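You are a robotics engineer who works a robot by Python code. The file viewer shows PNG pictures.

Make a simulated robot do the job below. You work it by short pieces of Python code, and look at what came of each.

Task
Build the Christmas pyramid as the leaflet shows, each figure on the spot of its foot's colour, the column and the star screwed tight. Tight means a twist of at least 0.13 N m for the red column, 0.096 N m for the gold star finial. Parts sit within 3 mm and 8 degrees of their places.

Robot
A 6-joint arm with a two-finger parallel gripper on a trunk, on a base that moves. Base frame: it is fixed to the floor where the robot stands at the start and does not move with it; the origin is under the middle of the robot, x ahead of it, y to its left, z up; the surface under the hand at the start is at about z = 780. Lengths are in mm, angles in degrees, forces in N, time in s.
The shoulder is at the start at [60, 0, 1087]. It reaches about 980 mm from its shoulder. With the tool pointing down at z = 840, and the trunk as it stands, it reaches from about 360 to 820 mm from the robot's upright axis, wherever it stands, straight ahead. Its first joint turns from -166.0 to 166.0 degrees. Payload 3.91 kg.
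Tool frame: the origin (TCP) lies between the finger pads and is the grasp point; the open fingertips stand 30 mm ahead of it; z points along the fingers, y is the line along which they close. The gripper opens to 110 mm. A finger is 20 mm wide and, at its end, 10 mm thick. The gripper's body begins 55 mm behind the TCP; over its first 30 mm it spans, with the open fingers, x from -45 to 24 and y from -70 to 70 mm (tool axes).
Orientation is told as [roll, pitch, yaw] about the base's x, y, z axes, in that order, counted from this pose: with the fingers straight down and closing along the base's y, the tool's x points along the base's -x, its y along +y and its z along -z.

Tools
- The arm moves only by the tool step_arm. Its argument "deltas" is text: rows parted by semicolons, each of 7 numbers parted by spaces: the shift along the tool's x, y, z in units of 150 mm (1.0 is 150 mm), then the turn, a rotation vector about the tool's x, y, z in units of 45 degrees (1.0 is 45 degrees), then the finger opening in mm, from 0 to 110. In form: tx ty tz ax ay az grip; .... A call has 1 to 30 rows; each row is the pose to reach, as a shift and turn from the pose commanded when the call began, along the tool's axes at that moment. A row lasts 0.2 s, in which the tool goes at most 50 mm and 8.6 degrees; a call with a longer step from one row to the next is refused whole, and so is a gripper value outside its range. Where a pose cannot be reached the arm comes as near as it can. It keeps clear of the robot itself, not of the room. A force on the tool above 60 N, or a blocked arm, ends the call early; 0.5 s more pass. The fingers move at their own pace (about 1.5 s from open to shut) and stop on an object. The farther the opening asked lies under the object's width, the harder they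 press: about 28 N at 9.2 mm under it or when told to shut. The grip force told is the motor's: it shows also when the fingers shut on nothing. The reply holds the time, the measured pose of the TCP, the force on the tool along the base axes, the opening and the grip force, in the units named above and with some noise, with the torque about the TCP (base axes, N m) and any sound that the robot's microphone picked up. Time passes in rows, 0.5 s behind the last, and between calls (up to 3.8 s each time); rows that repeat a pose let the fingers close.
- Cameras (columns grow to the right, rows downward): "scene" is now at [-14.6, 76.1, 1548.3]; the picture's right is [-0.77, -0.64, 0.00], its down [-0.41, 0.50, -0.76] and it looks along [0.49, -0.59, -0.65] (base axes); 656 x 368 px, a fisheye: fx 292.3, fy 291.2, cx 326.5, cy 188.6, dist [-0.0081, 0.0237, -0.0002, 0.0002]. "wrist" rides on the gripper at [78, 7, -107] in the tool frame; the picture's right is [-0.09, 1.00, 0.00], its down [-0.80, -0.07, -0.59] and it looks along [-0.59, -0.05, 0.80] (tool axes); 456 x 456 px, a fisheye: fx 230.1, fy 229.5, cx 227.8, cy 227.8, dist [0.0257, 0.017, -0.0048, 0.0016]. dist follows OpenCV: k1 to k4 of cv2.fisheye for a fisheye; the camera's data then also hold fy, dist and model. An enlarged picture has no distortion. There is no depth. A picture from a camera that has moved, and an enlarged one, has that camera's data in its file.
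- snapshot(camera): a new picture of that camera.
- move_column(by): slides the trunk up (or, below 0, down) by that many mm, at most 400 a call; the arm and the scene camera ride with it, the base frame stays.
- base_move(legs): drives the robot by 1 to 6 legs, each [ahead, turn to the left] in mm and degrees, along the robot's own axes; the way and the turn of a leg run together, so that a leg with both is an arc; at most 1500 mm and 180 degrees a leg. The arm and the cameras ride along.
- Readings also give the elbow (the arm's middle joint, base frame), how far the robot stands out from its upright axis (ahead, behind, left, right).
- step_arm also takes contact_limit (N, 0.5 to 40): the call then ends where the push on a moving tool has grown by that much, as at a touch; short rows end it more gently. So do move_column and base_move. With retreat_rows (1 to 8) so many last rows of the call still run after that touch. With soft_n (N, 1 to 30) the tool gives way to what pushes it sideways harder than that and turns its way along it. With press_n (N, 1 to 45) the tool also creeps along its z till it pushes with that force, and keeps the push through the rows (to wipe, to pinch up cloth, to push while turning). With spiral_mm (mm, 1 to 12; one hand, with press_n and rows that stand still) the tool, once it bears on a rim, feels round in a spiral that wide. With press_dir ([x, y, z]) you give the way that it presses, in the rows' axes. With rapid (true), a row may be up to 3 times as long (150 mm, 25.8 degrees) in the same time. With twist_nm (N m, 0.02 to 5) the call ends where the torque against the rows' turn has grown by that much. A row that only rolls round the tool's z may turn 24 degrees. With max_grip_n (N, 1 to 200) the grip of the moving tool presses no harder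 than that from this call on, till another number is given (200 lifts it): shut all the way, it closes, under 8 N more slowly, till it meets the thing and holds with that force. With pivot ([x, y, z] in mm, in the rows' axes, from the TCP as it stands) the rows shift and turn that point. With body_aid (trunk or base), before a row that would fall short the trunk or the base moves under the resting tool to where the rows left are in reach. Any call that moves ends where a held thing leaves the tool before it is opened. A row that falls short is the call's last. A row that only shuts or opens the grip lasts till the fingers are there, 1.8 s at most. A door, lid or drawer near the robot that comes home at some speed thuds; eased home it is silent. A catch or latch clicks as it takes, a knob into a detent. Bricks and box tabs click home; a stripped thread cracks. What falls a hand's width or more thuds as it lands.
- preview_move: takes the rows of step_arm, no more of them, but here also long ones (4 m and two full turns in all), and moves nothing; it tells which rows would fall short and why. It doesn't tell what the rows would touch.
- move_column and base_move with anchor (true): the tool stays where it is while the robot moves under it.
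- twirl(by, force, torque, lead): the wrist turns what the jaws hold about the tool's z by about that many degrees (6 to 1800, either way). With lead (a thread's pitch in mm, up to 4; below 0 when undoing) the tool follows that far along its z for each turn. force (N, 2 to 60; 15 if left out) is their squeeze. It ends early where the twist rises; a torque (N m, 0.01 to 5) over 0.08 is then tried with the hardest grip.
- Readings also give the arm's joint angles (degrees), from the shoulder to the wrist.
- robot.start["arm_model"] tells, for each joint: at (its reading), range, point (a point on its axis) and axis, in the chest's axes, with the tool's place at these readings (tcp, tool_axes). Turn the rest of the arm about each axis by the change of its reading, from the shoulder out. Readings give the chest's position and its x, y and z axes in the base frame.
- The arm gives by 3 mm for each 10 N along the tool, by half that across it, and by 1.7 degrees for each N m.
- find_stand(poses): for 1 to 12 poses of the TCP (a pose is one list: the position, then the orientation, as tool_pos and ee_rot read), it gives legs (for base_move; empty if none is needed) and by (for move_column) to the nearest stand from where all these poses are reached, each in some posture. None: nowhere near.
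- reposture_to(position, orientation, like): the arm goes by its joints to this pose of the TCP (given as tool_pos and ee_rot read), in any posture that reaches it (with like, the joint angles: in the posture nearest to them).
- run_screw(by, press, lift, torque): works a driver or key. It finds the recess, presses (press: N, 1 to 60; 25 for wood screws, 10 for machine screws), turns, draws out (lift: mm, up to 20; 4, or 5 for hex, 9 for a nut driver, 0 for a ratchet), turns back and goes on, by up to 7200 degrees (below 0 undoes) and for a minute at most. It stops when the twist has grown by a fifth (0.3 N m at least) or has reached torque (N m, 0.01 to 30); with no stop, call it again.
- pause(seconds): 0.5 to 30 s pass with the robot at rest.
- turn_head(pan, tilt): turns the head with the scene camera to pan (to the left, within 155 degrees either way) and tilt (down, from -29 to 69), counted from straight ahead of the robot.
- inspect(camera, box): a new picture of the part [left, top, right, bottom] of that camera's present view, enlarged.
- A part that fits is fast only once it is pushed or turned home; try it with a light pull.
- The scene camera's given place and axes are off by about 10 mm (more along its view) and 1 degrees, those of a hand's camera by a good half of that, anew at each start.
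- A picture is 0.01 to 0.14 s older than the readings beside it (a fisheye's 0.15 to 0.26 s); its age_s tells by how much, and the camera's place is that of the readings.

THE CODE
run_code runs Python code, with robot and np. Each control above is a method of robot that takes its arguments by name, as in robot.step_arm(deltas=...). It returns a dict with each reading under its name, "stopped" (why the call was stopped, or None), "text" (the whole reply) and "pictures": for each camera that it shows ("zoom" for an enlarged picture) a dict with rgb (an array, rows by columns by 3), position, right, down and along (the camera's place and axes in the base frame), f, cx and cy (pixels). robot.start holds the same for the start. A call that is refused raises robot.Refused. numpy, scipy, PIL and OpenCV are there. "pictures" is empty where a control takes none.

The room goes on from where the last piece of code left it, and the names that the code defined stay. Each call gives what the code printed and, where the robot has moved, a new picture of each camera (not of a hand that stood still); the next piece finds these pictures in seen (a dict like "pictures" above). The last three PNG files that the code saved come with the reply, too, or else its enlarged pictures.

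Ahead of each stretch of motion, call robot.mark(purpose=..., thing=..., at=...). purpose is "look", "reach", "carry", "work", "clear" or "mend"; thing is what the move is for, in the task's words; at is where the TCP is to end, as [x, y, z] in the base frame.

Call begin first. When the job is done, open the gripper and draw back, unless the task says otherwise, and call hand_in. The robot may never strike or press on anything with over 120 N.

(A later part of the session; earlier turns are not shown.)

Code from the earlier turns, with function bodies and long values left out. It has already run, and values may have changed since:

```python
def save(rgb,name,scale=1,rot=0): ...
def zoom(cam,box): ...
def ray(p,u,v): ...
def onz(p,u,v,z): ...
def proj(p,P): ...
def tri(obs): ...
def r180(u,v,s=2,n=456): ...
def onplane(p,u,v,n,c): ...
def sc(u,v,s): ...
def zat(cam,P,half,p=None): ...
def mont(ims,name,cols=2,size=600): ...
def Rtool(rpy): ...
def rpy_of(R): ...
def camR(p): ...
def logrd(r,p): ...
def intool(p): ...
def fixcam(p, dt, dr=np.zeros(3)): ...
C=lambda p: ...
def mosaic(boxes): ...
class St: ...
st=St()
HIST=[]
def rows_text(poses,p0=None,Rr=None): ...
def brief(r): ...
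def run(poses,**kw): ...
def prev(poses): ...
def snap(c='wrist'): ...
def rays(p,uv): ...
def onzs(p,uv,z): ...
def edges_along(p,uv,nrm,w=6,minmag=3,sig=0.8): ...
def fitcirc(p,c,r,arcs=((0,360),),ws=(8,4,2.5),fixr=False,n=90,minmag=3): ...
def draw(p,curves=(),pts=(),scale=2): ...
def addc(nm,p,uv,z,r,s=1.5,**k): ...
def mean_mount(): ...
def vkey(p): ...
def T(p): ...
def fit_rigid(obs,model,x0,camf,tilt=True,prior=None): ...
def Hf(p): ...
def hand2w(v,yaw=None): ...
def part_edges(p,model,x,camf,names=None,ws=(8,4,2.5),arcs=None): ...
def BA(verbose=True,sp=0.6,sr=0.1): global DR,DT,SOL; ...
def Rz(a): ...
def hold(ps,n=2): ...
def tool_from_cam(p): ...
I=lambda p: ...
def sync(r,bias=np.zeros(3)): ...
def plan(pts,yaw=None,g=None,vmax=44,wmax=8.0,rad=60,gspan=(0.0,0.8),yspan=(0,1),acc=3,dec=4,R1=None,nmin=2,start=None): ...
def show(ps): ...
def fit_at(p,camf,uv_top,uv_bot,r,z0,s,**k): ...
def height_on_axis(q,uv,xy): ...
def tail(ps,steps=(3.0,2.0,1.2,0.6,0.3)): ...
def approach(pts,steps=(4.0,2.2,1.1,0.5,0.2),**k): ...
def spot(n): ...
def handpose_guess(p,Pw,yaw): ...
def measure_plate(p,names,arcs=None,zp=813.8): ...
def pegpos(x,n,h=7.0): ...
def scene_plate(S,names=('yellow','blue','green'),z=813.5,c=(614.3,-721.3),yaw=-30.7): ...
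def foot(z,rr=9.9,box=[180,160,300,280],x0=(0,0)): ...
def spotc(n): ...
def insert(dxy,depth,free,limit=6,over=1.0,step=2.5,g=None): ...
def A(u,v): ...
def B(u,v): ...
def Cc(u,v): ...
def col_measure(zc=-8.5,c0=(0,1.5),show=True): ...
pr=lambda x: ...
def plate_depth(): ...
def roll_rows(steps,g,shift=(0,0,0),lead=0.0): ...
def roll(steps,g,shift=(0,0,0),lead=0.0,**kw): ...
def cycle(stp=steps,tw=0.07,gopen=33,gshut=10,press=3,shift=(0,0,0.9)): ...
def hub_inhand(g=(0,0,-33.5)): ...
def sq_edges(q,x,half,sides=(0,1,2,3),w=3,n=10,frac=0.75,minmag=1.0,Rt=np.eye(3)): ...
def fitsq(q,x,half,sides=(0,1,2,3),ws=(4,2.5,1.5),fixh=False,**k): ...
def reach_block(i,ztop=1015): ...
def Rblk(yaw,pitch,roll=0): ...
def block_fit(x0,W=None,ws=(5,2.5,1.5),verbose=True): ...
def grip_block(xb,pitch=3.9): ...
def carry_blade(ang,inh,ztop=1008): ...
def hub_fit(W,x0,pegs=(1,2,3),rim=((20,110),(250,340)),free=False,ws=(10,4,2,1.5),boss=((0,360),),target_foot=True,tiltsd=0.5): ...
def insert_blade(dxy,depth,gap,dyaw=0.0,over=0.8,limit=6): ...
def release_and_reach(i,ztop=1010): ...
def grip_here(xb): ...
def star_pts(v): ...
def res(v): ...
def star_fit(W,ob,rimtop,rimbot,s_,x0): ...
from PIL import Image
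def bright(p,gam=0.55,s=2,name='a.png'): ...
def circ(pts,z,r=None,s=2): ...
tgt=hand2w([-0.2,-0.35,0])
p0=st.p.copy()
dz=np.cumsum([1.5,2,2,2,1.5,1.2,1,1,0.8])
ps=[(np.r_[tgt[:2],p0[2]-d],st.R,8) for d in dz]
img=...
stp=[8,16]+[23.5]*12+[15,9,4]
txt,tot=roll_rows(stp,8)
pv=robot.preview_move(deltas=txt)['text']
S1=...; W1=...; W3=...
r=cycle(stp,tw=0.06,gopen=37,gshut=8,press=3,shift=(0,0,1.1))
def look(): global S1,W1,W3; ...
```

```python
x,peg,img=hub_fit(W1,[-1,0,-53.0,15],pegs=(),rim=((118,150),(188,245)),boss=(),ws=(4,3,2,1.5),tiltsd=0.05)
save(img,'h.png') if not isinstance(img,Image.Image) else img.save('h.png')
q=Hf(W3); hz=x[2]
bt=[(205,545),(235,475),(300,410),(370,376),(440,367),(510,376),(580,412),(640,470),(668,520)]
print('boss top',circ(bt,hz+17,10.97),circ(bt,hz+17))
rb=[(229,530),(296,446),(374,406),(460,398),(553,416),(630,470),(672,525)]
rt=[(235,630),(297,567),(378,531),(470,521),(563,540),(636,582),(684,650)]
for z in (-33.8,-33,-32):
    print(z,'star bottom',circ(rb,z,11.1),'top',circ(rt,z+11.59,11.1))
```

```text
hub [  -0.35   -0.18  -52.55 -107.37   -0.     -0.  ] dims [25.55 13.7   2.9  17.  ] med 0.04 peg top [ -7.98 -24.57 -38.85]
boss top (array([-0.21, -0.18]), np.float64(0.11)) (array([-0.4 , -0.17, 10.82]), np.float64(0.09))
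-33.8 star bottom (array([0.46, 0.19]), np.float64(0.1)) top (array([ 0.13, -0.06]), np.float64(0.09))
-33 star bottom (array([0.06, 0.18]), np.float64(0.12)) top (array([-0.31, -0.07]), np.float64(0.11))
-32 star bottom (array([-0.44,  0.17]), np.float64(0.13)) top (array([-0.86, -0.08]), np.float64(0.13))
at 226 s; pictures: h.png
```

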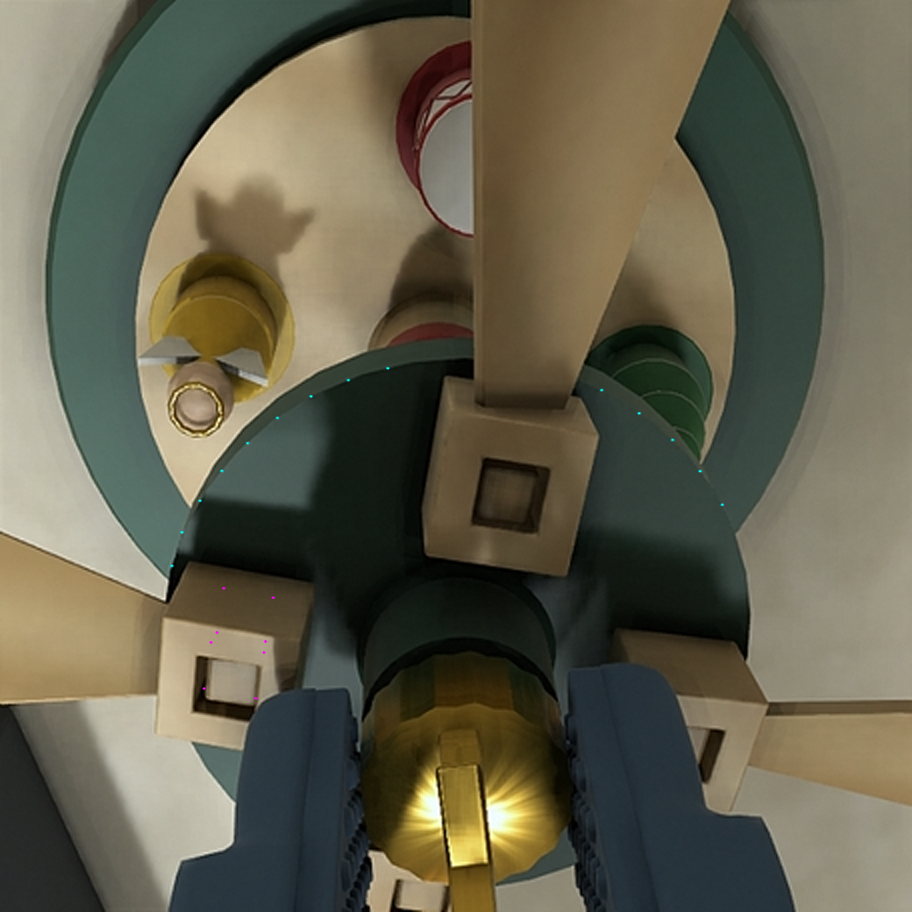

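```python
robot.mark(purpose='work',thing='gold star finial',at=[616.3,-718.9,985.0])
r=cycle(stp,tw=0.06,gopen=37,gshut=8,press=3,shift=(0.6,-0.1,1.9))
print(r['text'][:260])
look()
```

```text
t 231.6 pos [617.2, -720.0, 985.1] rot [-0.2, 0.5, 134.3] F [-0.3, -3.1, -0.4] T [-0.07, -0.05, 0.03] w 21.4 gf 9.2 stopped None
  > joints allow a turn about the tool's z of: [330.0, 0.0]
  turned -334.6 of -334.0 yaw 134.0 q [-16.5, 51.5, 0.0, 62.5, 0.1, 65.6, -166.5]
t 235.7 pos [616.6, -719.3, 984.9] rot [0.0, 0.3, 159.9] F [-0.8, -0.8, 2.9] T [0.03, -0.03, 0.02] w 21.2 gf 8.0 stopped None
  > joints allow a turn about the tool's z of: [0.0, -340.0]
  turned 334.2 of 334.0 yaw -200.0 q [-16.5, 51.6, 0.0, 62.4, 0.1, 65.5, 167.7]
time_s: 235.7
tool_pos: [616.6, -719.3, 984.9]
ee_rot: [0.0, 0.3, 159.9]
contact_force: [-0.8, -0.8, 2.9]
torque: [0.03, -0.03, 0.02]
gripper_width: 21.2
grip_force: 8.0
joint angles: [-16.5, 51.6, 0.0, 62.4, 0.1, 65.5, 167.7]
elbow: [316.4, -533.5, 1304.6]
jo
at 236 s; pictures: scene, wrist, w3.png, s2.png, w1.png
```

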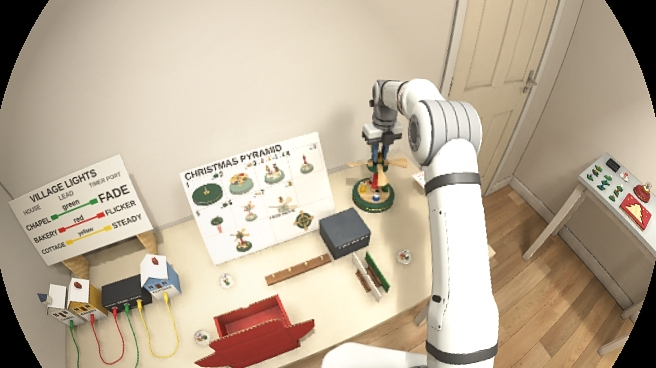

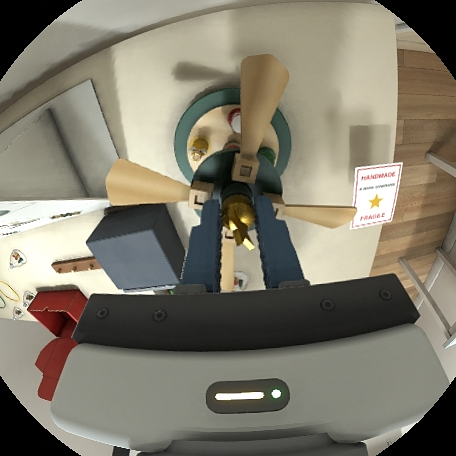

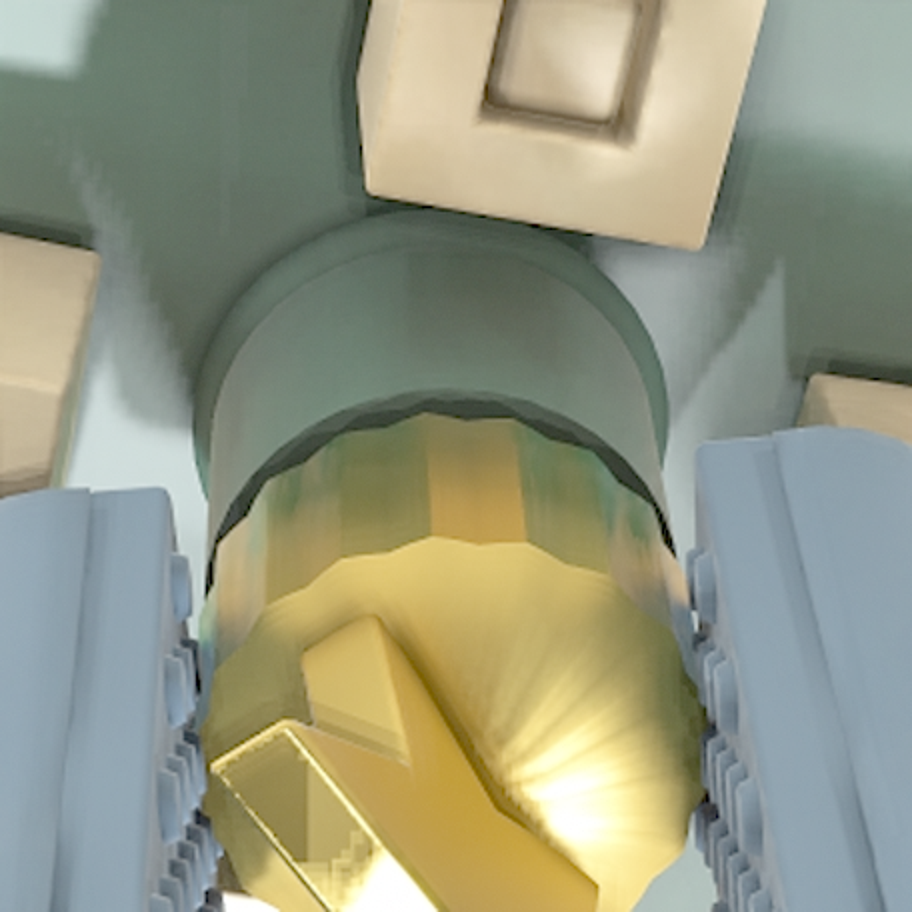

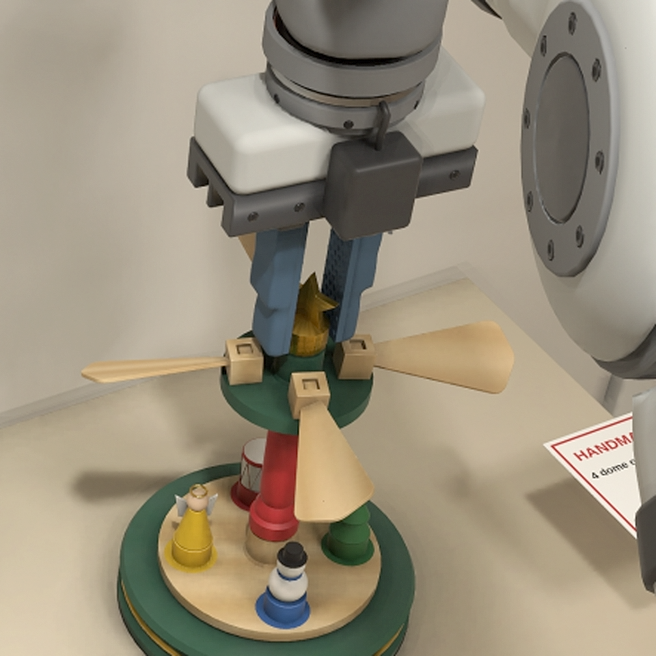

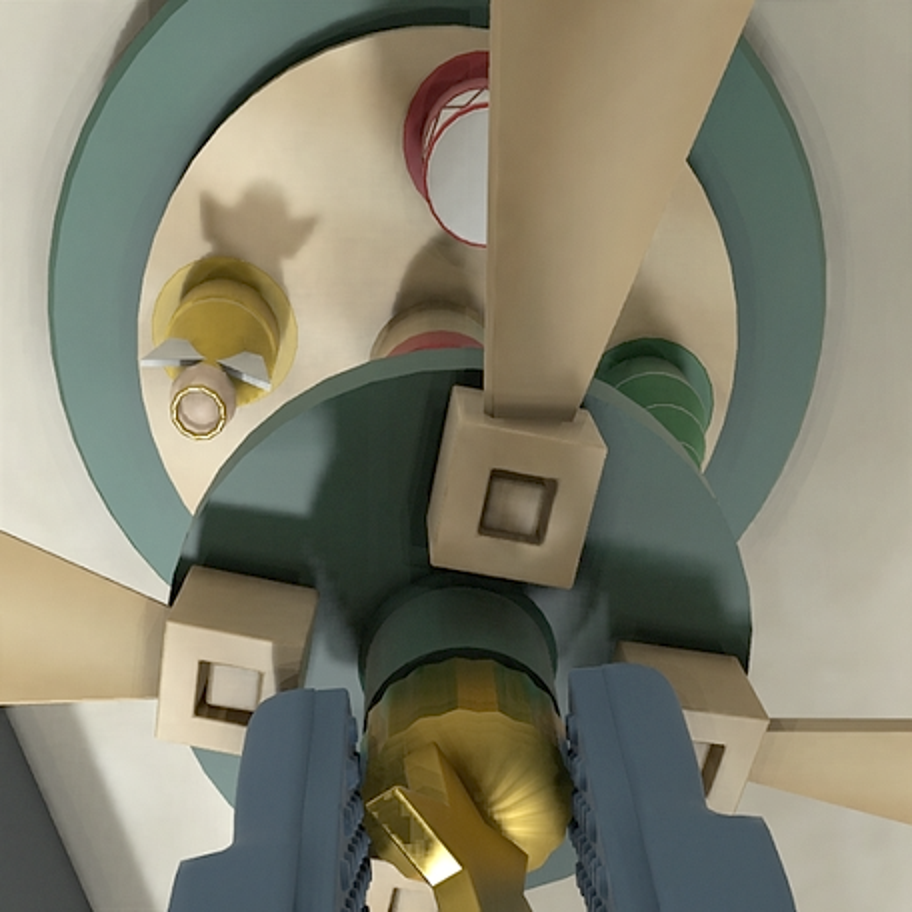

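```python
robot.mark(purpose='work',thing='gold star finial',at=[616.5,-719.0,984.8])
stp2=[6]+[10]*19+[8,4]
print(sum(stp2))
r=cycle(stp2,tw=0.06,gopen=37,gshut=8,press=3,shift=(0.0,0.3,1.6))
print(r['text'][:260])
look()
```

```text
208
t 240.1 pos [616.8, -719.0, 985.5] rot [0.1, -0.4, 8.0] F [1.8, -1.1, 1.3] T [-0.01, -0.06, -0.01] w 21.0 gf 8.3 stopped None
  > joints allow a turn about the tool's z of: [210.0, -130.0]
  turned -208.3 of -207.99999999999997 yaw 8.0 q [-16.4, 51.7, 0.0, 62.1, 0.5, 66.0, -40.6]
t 242.3 pos [616.4, -719.1, 983.9] rot [0.3, -0.3, -55.8] F [-1.6, 0.4, 0.4] T [0.0, 0.05, -0.05] w 21.2 gf 8.7 stopped stopped in row 9: the torque grew by the amount asked; the commanded pose is now the measured one
  > joints allow a turn about the tool's z of: [140.0, -190.0]
  > stopped in row 9: the torque grew by the amount asked; the commanded pose is now the measured one
  turned 64.2 of 208.0 yaw -56.2 q [-16.5, 51.5, 0.0, 62.6, 0.0, 65.5, 23.6]
time_s: 242.3
tool_pos: [616.4, -719.1, 983.9]
ee_rot: [0.3, -0.3, -55.8]
contact_force: [-1.6, 0.4, 0.4]
torque: [0.0, 0.05, -0.05]
gripper_width: 21.2
grip_force: 8.7
joint angles: [-16.5, 51.5, 0.0, 62.6, 0.0, 65.5, 23.6]
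elbow: [314.7, -529.3, 1308.1]
join
at 242 s; pictures: scene, wrist, w3.png, s2.png, w1.png
```

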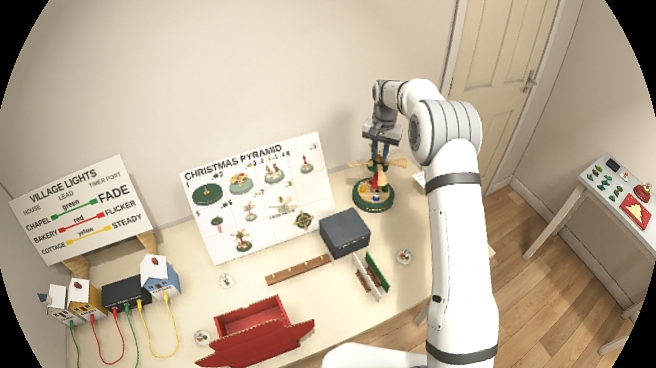

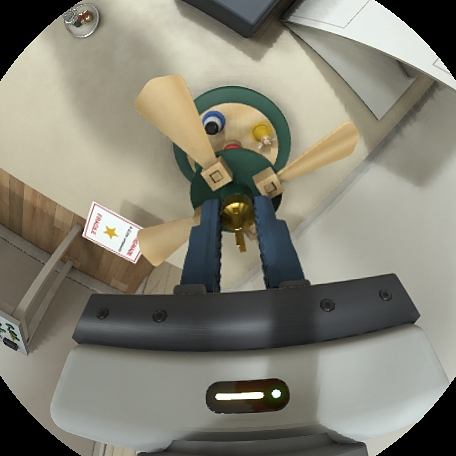

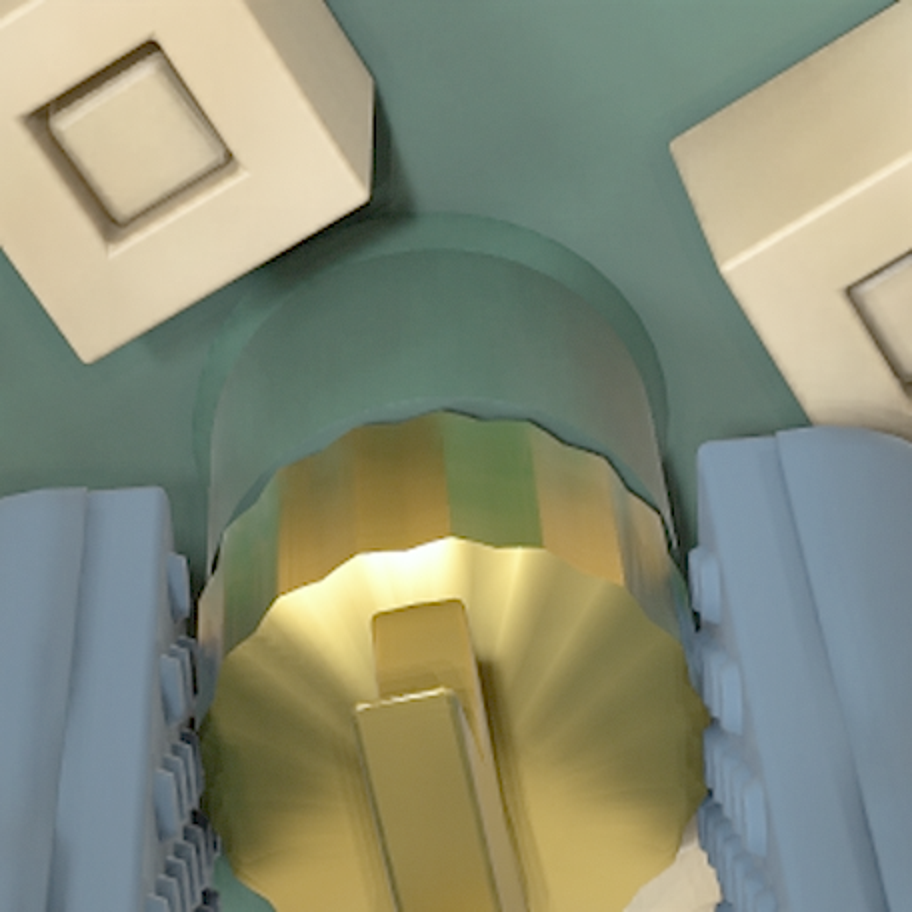

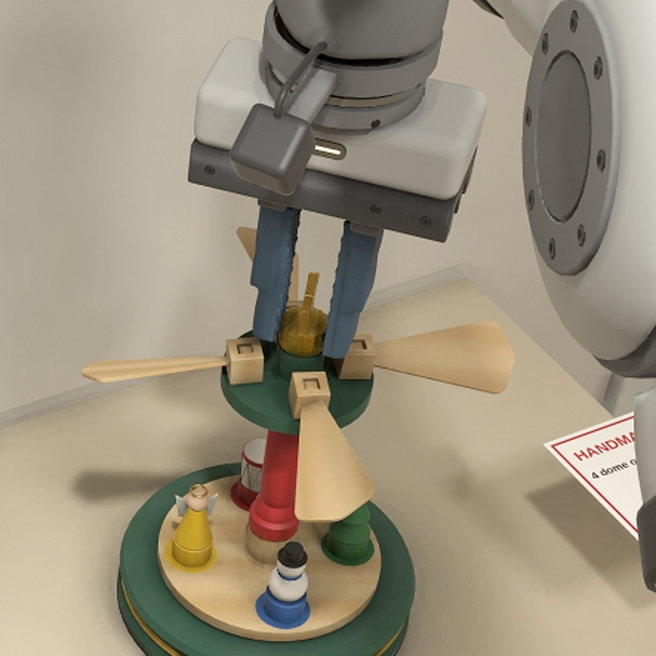

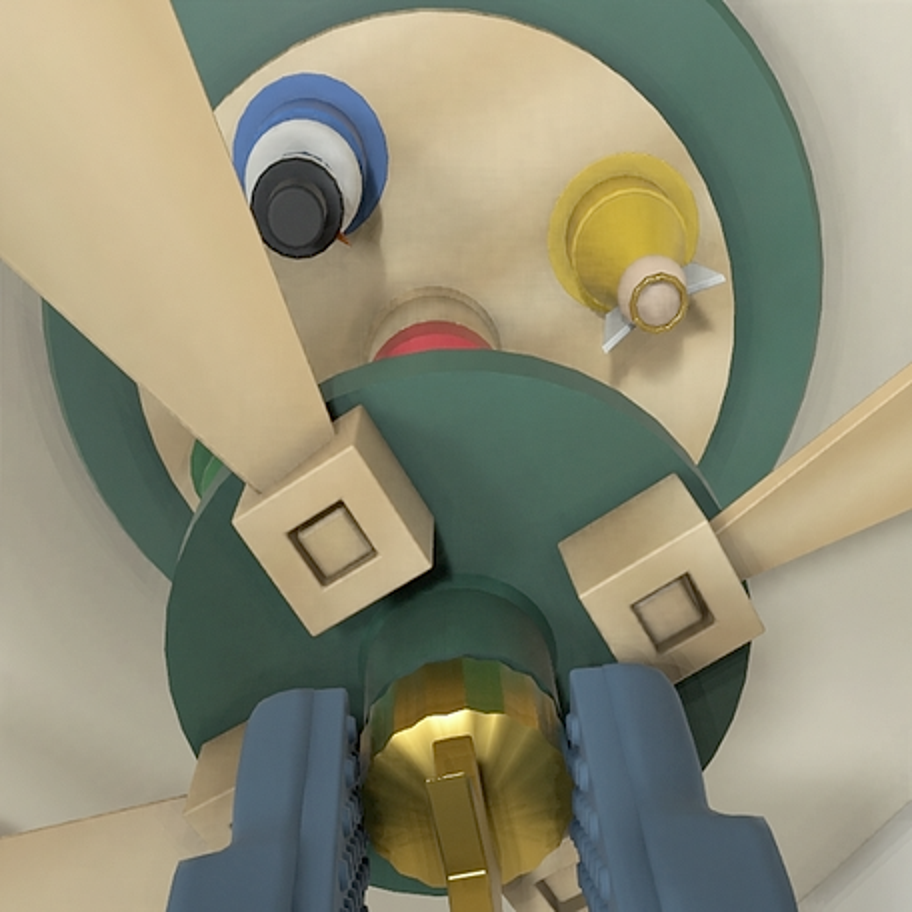

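```python
s=robot.snapshot(camera='wrist'); print([k for k in s.keys()]); print(s['text'][:300])
for i,h in enumerate(HIST[-3:]): print(h[2]['torque'])
print([ (round(h[2]['time_s']),h[2]['torque'][2]) for h in HIST])
```

```text
['stopped', 'text', 'taken', 'pictures']
taken
[0.05, -0.01, 0.01]
[0.02, 0.02, 0.01]
[0.01, 0.04, 0.0]
[(14, -0.02), (16, 0.03), (19, 0.0), (21, -0.03), (24, 0.03), (24, 0.03), (27, -0.01), (28, -0.01), (31, -0.02), (33, 0.01), (34, -0.01), (35, -0.01), (38, -0.01), (39, -0.04), (42, 0.02), (44, 0.02), (45, 0.0), (50, 0.03), (50, 0.01), (55, 0.02), (57, -0.01), (58, 0.02), (63, 0.03), (64, 0.02), (70, -0.05), (71, 0.01), (72, -0.01), (76, -0.01), (77, 0.0), (82, 0.02), (84, 0.02), (124, -0.02), (128, -0.01), (131, -0.01), (135, 0.01), (138, 0.03), (139, 0.01), (143, -0.01), (146, -0.02), (151, 0.01), (154, -0.03), (154, 0.02), (160, 0.01), (161, -0.02), (166, -0.03), (169, 0.02), (170, -0.01), (175, 0.01), (176, 0.0), (180, 0.02), (182, 0.0), (183, -0.01), (187, 0.03), (188, 0.0), (192, -0.03), (195, 0.01), (196, -0.02), (197, -0.01), (203, 0.0), (204, 0.01), (209, 0.01), (211, 0.0)]
at 242 s; pictures: none, as the robot has not moved
```

```python
st.p=np.array(r['tool_pos'],float)
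robot.mark(purpose='work',thing='gold star finial',at=[616.4,-719.1,983.9])
r=roll([0,0]+[1.5]*28,5,press_n=5,twist_nm=0.15,max_grip_n=30)
print(r['text'][:260])
look()
```

```text
t 247.7 pos [616.4, -718.9, 983.9] rot [0.1, -0.6, -68.4] F [0.0, -0.2, 1.1] T [0.03, 0.03, -0.07] w 20.8 gf 26.4 stopped stopped in row 11: the torque grew by the amount asked; the commanded pose is now the measured one
  > joints allow a turn about the tool's z of: [130.0, -200.0]
  > stopped in row 11: the torque grew by the amount asked; the commanded pose is now the measured one
  turned 12.7 of 42.0 yaw -68.9 q [-16.6, 51.3, 0.0, 62.9, -0.2, 65.1, 36.3]
time_s: 247.7
tool_pos: [616.4, -718.9, 983.9]
ee_rot: [0.1, -0.6, -68.4]
contact_force: [0.0, -0.2, 1.1]
torque: [0.03, 0.03, -0.07]
gripper_width: 20.8
grip_force: 26.4
joint angles: [-16.6, 51.3, 0.0, 62.9, -0.2, 65.1, 36.3]
elbow: [315.6, -529.7, 1309.1]
j
at 248 s; pictures: scene, wrist, w3.png, s2.png, w1.png
```

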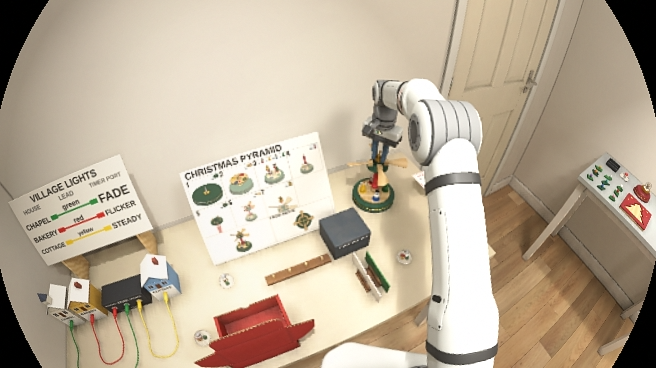

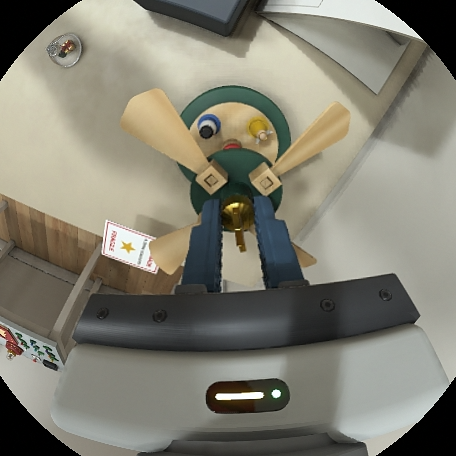

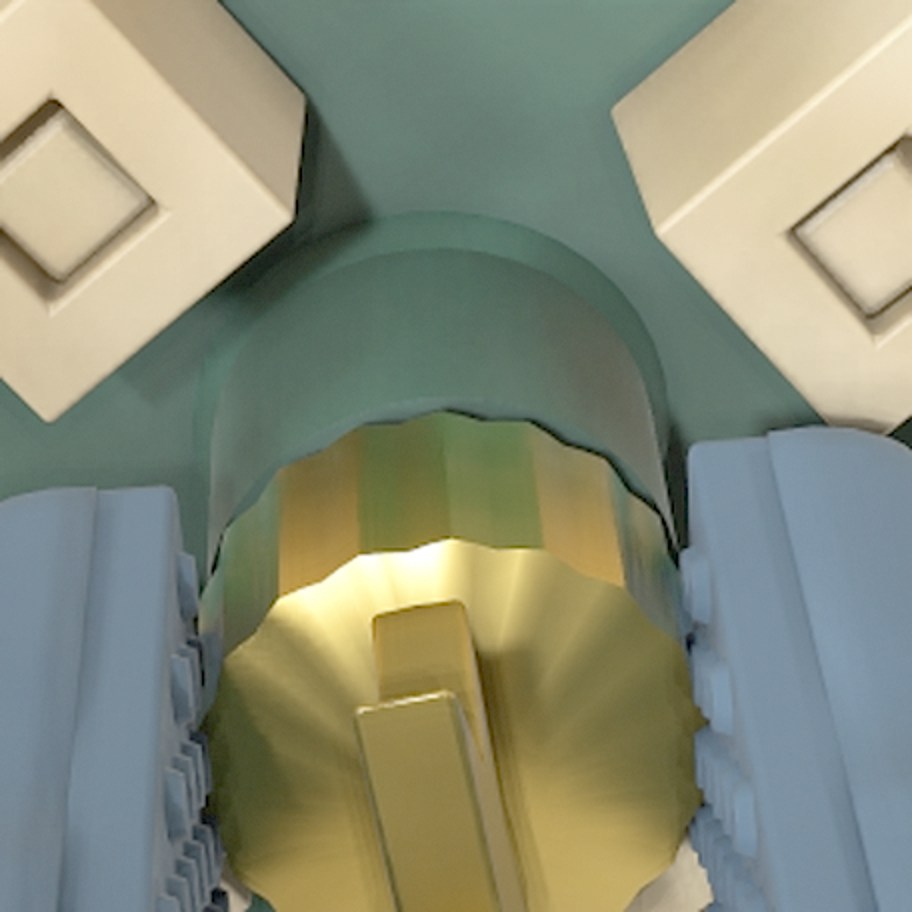

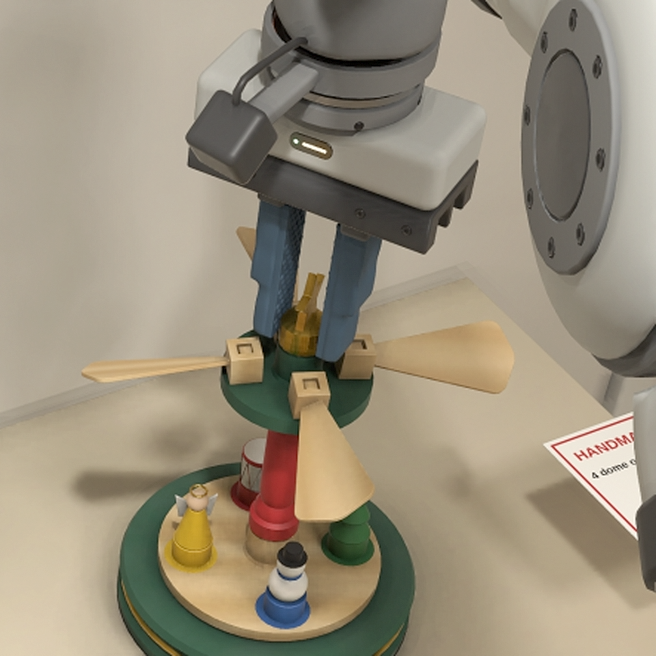

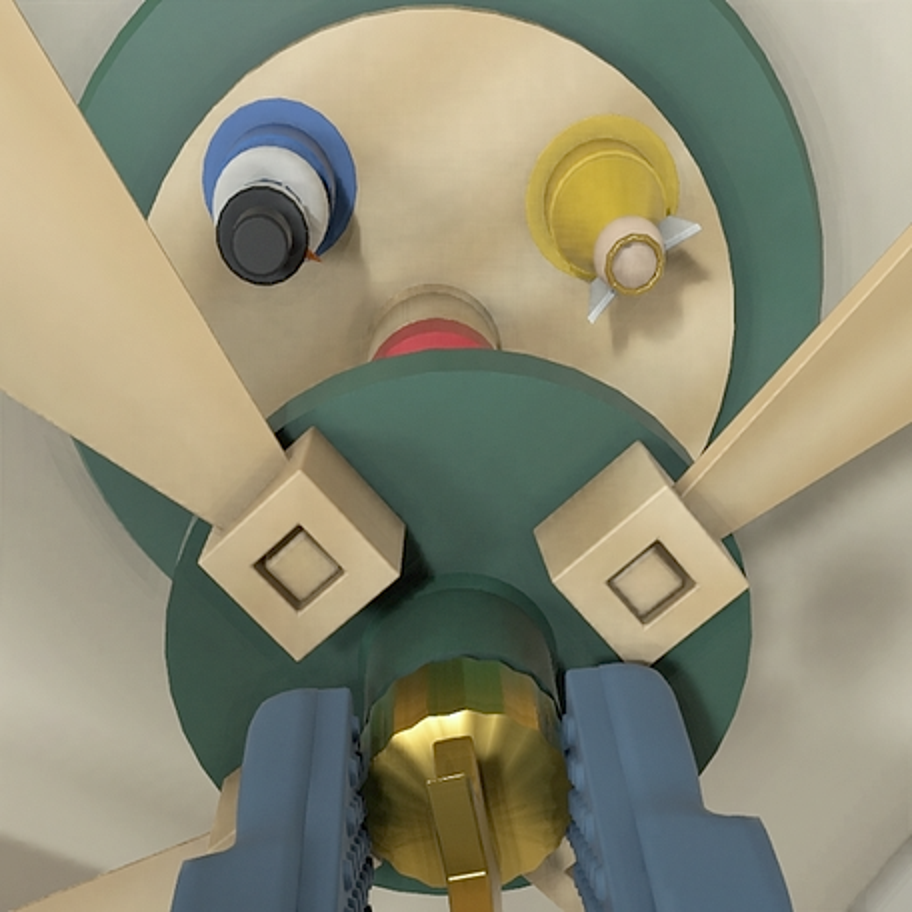

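```python
st.p=np.array(r['tool_pos'],float)
robot.mark(purpose='work',thing='gold star finial',at=[616.4,-718.9,983.9])
r=roll([1.2]*6+[0.6],5,press_n=5,twist_nm=0.26)
print(r['text'][:260])
look()
```

```text
t 250.2 pos [616.4, -718.7, 983.9] rot [0.4, -0.8, -75.4] F [-0.6, -0.1, 5.1] T [0.02, 0.02, 0.2] w 20.8 gf 26.3 stopped None
  > joints allow a turn about the tool's z of: [120.0, -210.0]
  turned 7.2 of 7.8 yaw -76.7 q [-16.6, 51.3, 0.0, 63.0, -0.4, 64.9, 43.5]
time_s: 250.2
tool_pos: [616.4, -718.7, 983.9]
ee_rot: [0.4, -0.8, -75.4]
contact_force: [-0.6, -0.1, 5.1]
torque: [0.02, 0.02, 0.2]
gripper_width: 20.8
grip_force: 26.3
joint angles: [-16.6, 51.3, 0.0, 63.0, -0.4, 64.9, 43.5]
elbow: [316.7, -530.5, 1306.0]
jo
at 250 s; pictures: scene, wrist, w3.png, s2.png, w1.png
```

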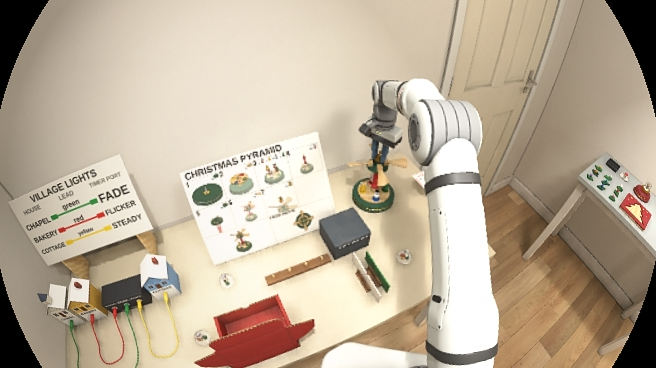

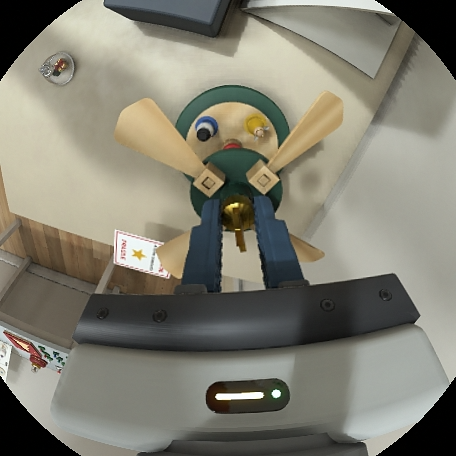

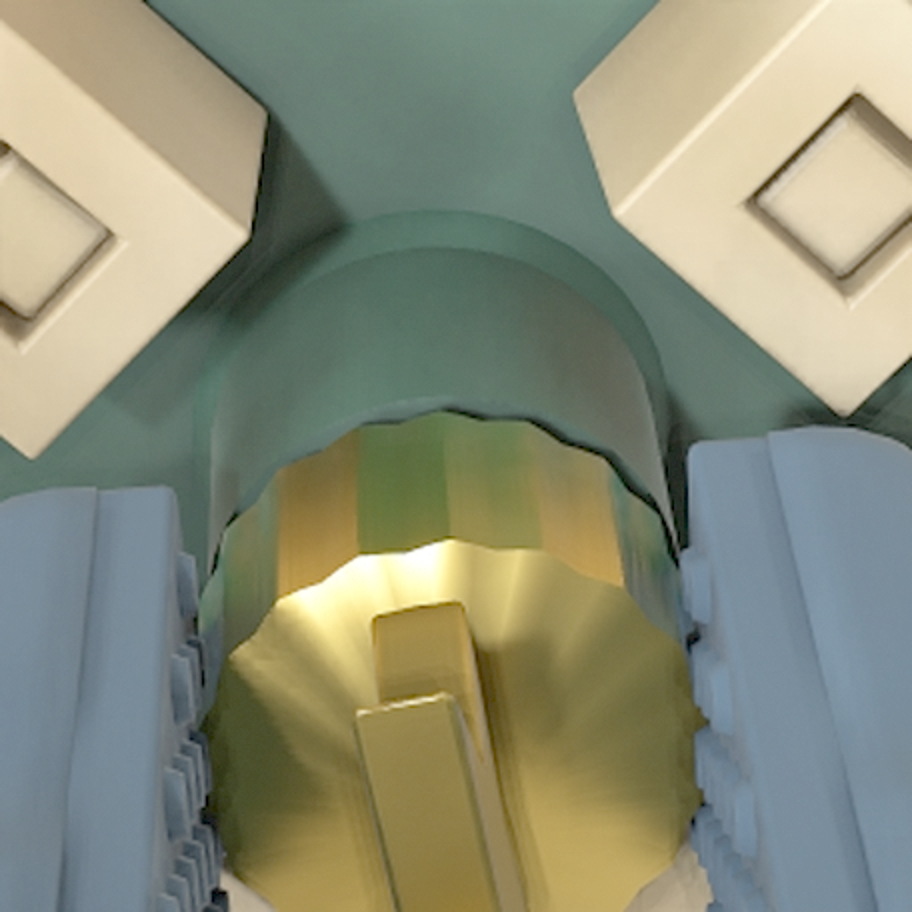

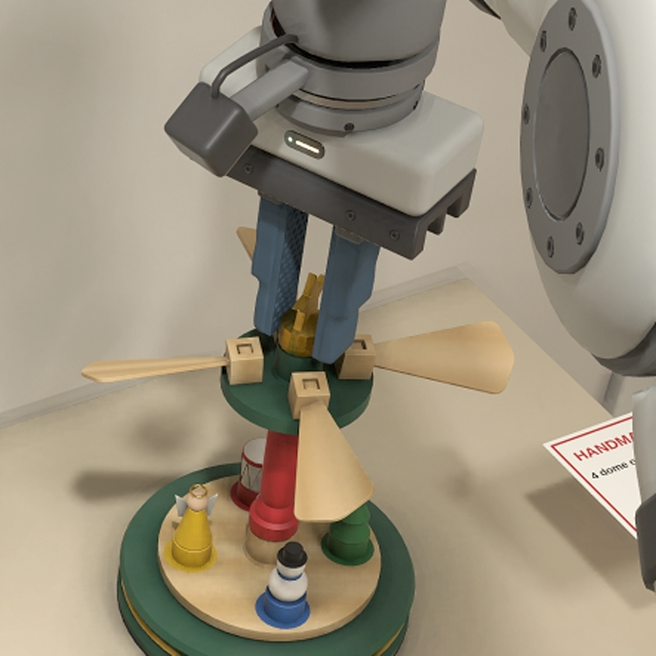

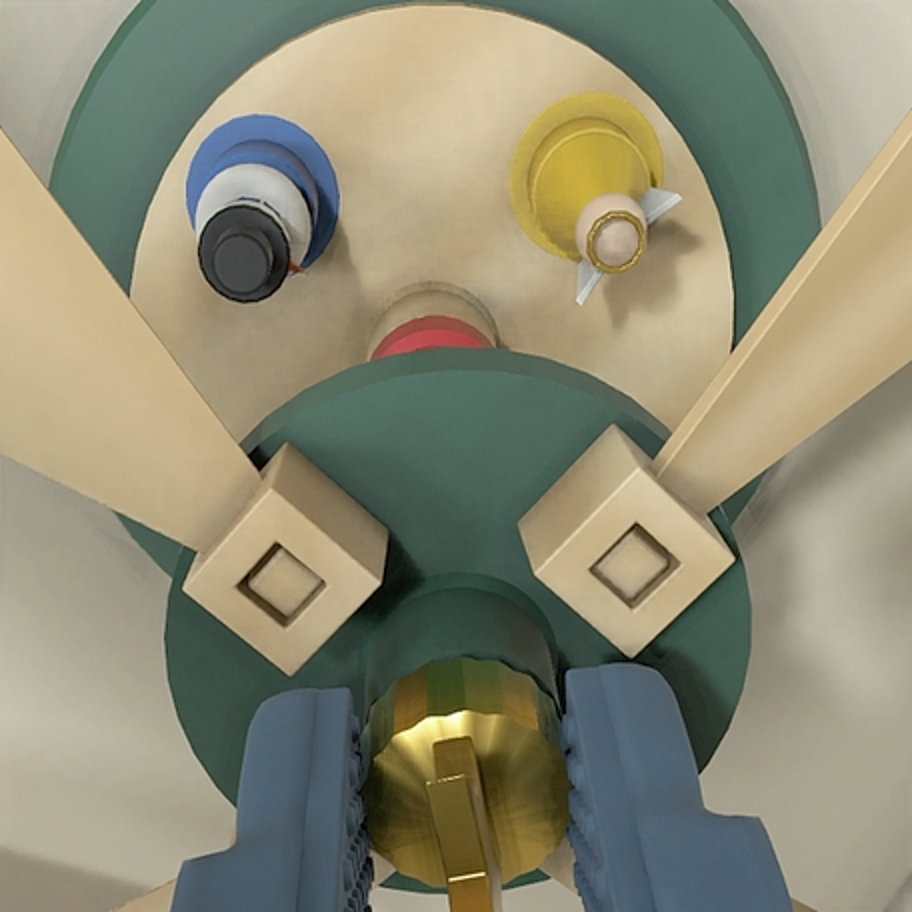

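```python
st.p=np.array([616.4,-718.7,982.6]); st.R=Rtool([0,0,-76.0]); st.g=5
end=[515,-650,1085]
robot.mark(purpose='clear',thing='gold star finial',at=end)
p1=st.p+[0,0,1.4]
ps=[(p1,st.R,40),(p1,st.R,40)]+plan([[616.4,-718.7,1080],end],g=80,gspan=(0.3,0.9),rad=40,vmax=36,start=(p1,st.R,40))
show(ps)
pv=robot.preview_move(deltas=rows_text(ps))['text']; print(pv[:150])
if 'every row' in pv:
    r=run(ps,max_grip_n=200)
    S1=zoom('scene',[335,125,425,215]); bright(S1,0.85,1,'s2.png')
    W1=zoom('wrist',[60,100,300,340]); bright(W1,0.8,2,'w1.png')
```

```text
[ 616.4 -718.7  984. ] -76.0 40
    [ 616.4 -718.7  984. ] -76.0 40
    [ 616.4  -718.7   991.26] -76.0 40.0
    [ 616.4  -718.7  1008.89] -76.0 40.0
    [ 616.4 -718.7 1036.9] -76.0 40.0
    [ 610.63 -714.79 1066.7 ] -76.0 47.4
    [ 588.66 -699.9  1081.05] -76.0 57.6
    [ 562.94 -682.48 1082.64] -76.0 67.7
    [ 539.86 -666.84 1083.77] -76.0 76.9
    [ 525.01 -656.78 1084.51] -76.0 80.0
    [ 517.24 -651.52 1084.89] -76.0 80.0
    [ 515. -650. 1085.] -76.0 80.0
every row is in reach
t 253.0 pos [515.6, -650.7, 1083.3] rot [0.4, -0.8, -75.8] F [-0.1, 0.0, 0.4] T [0.02, -0.01, 0.01] w 79.9 gf 0.0 stopped None
  > joints allow a turn about the tool's z of: [120.0, -210.0]
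  cmd [ 515. -650. 1085.] [  0.   0. -76.] meas-cmd [ 0.6 -0.7 -1.7] q [-17.0, 27.6, 0.0, 89.7, -0.4, 62.0, 44.4]
at 253 s; pictures: scene, wrist, s2.png, w1.png
```

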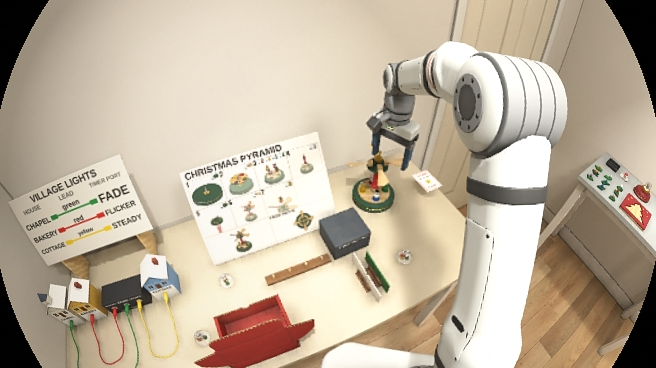

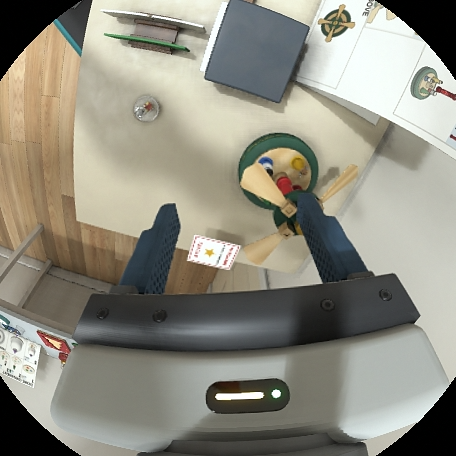

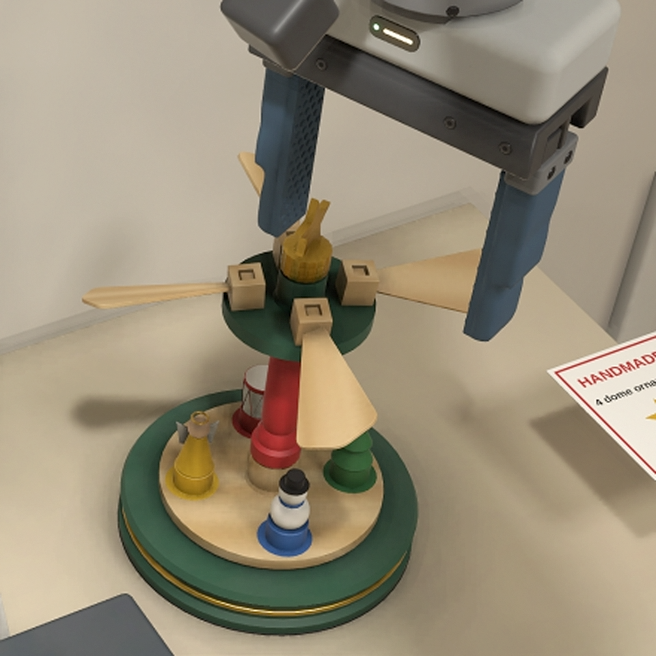

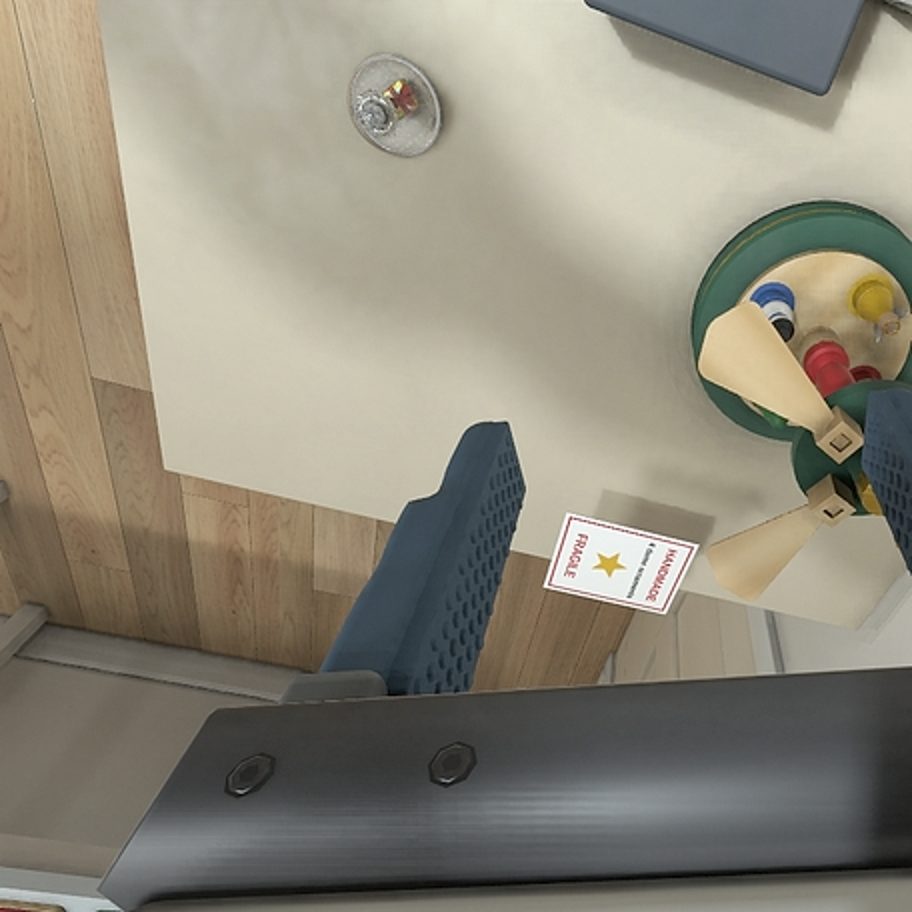

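```python
L=zoom('scene',[175,120,340,270]); bright(L,1.0,2,'l.png')
L2=zoom('scene',[255,130,340,240]); bright(L2,1.0,1,'l2.png')
T=zoom('scene',[20,130,460,367]); bright(T,1.0,2,'t.png')
```

```text
at 253 s; pictures: l.png, l2.png, t.png
```

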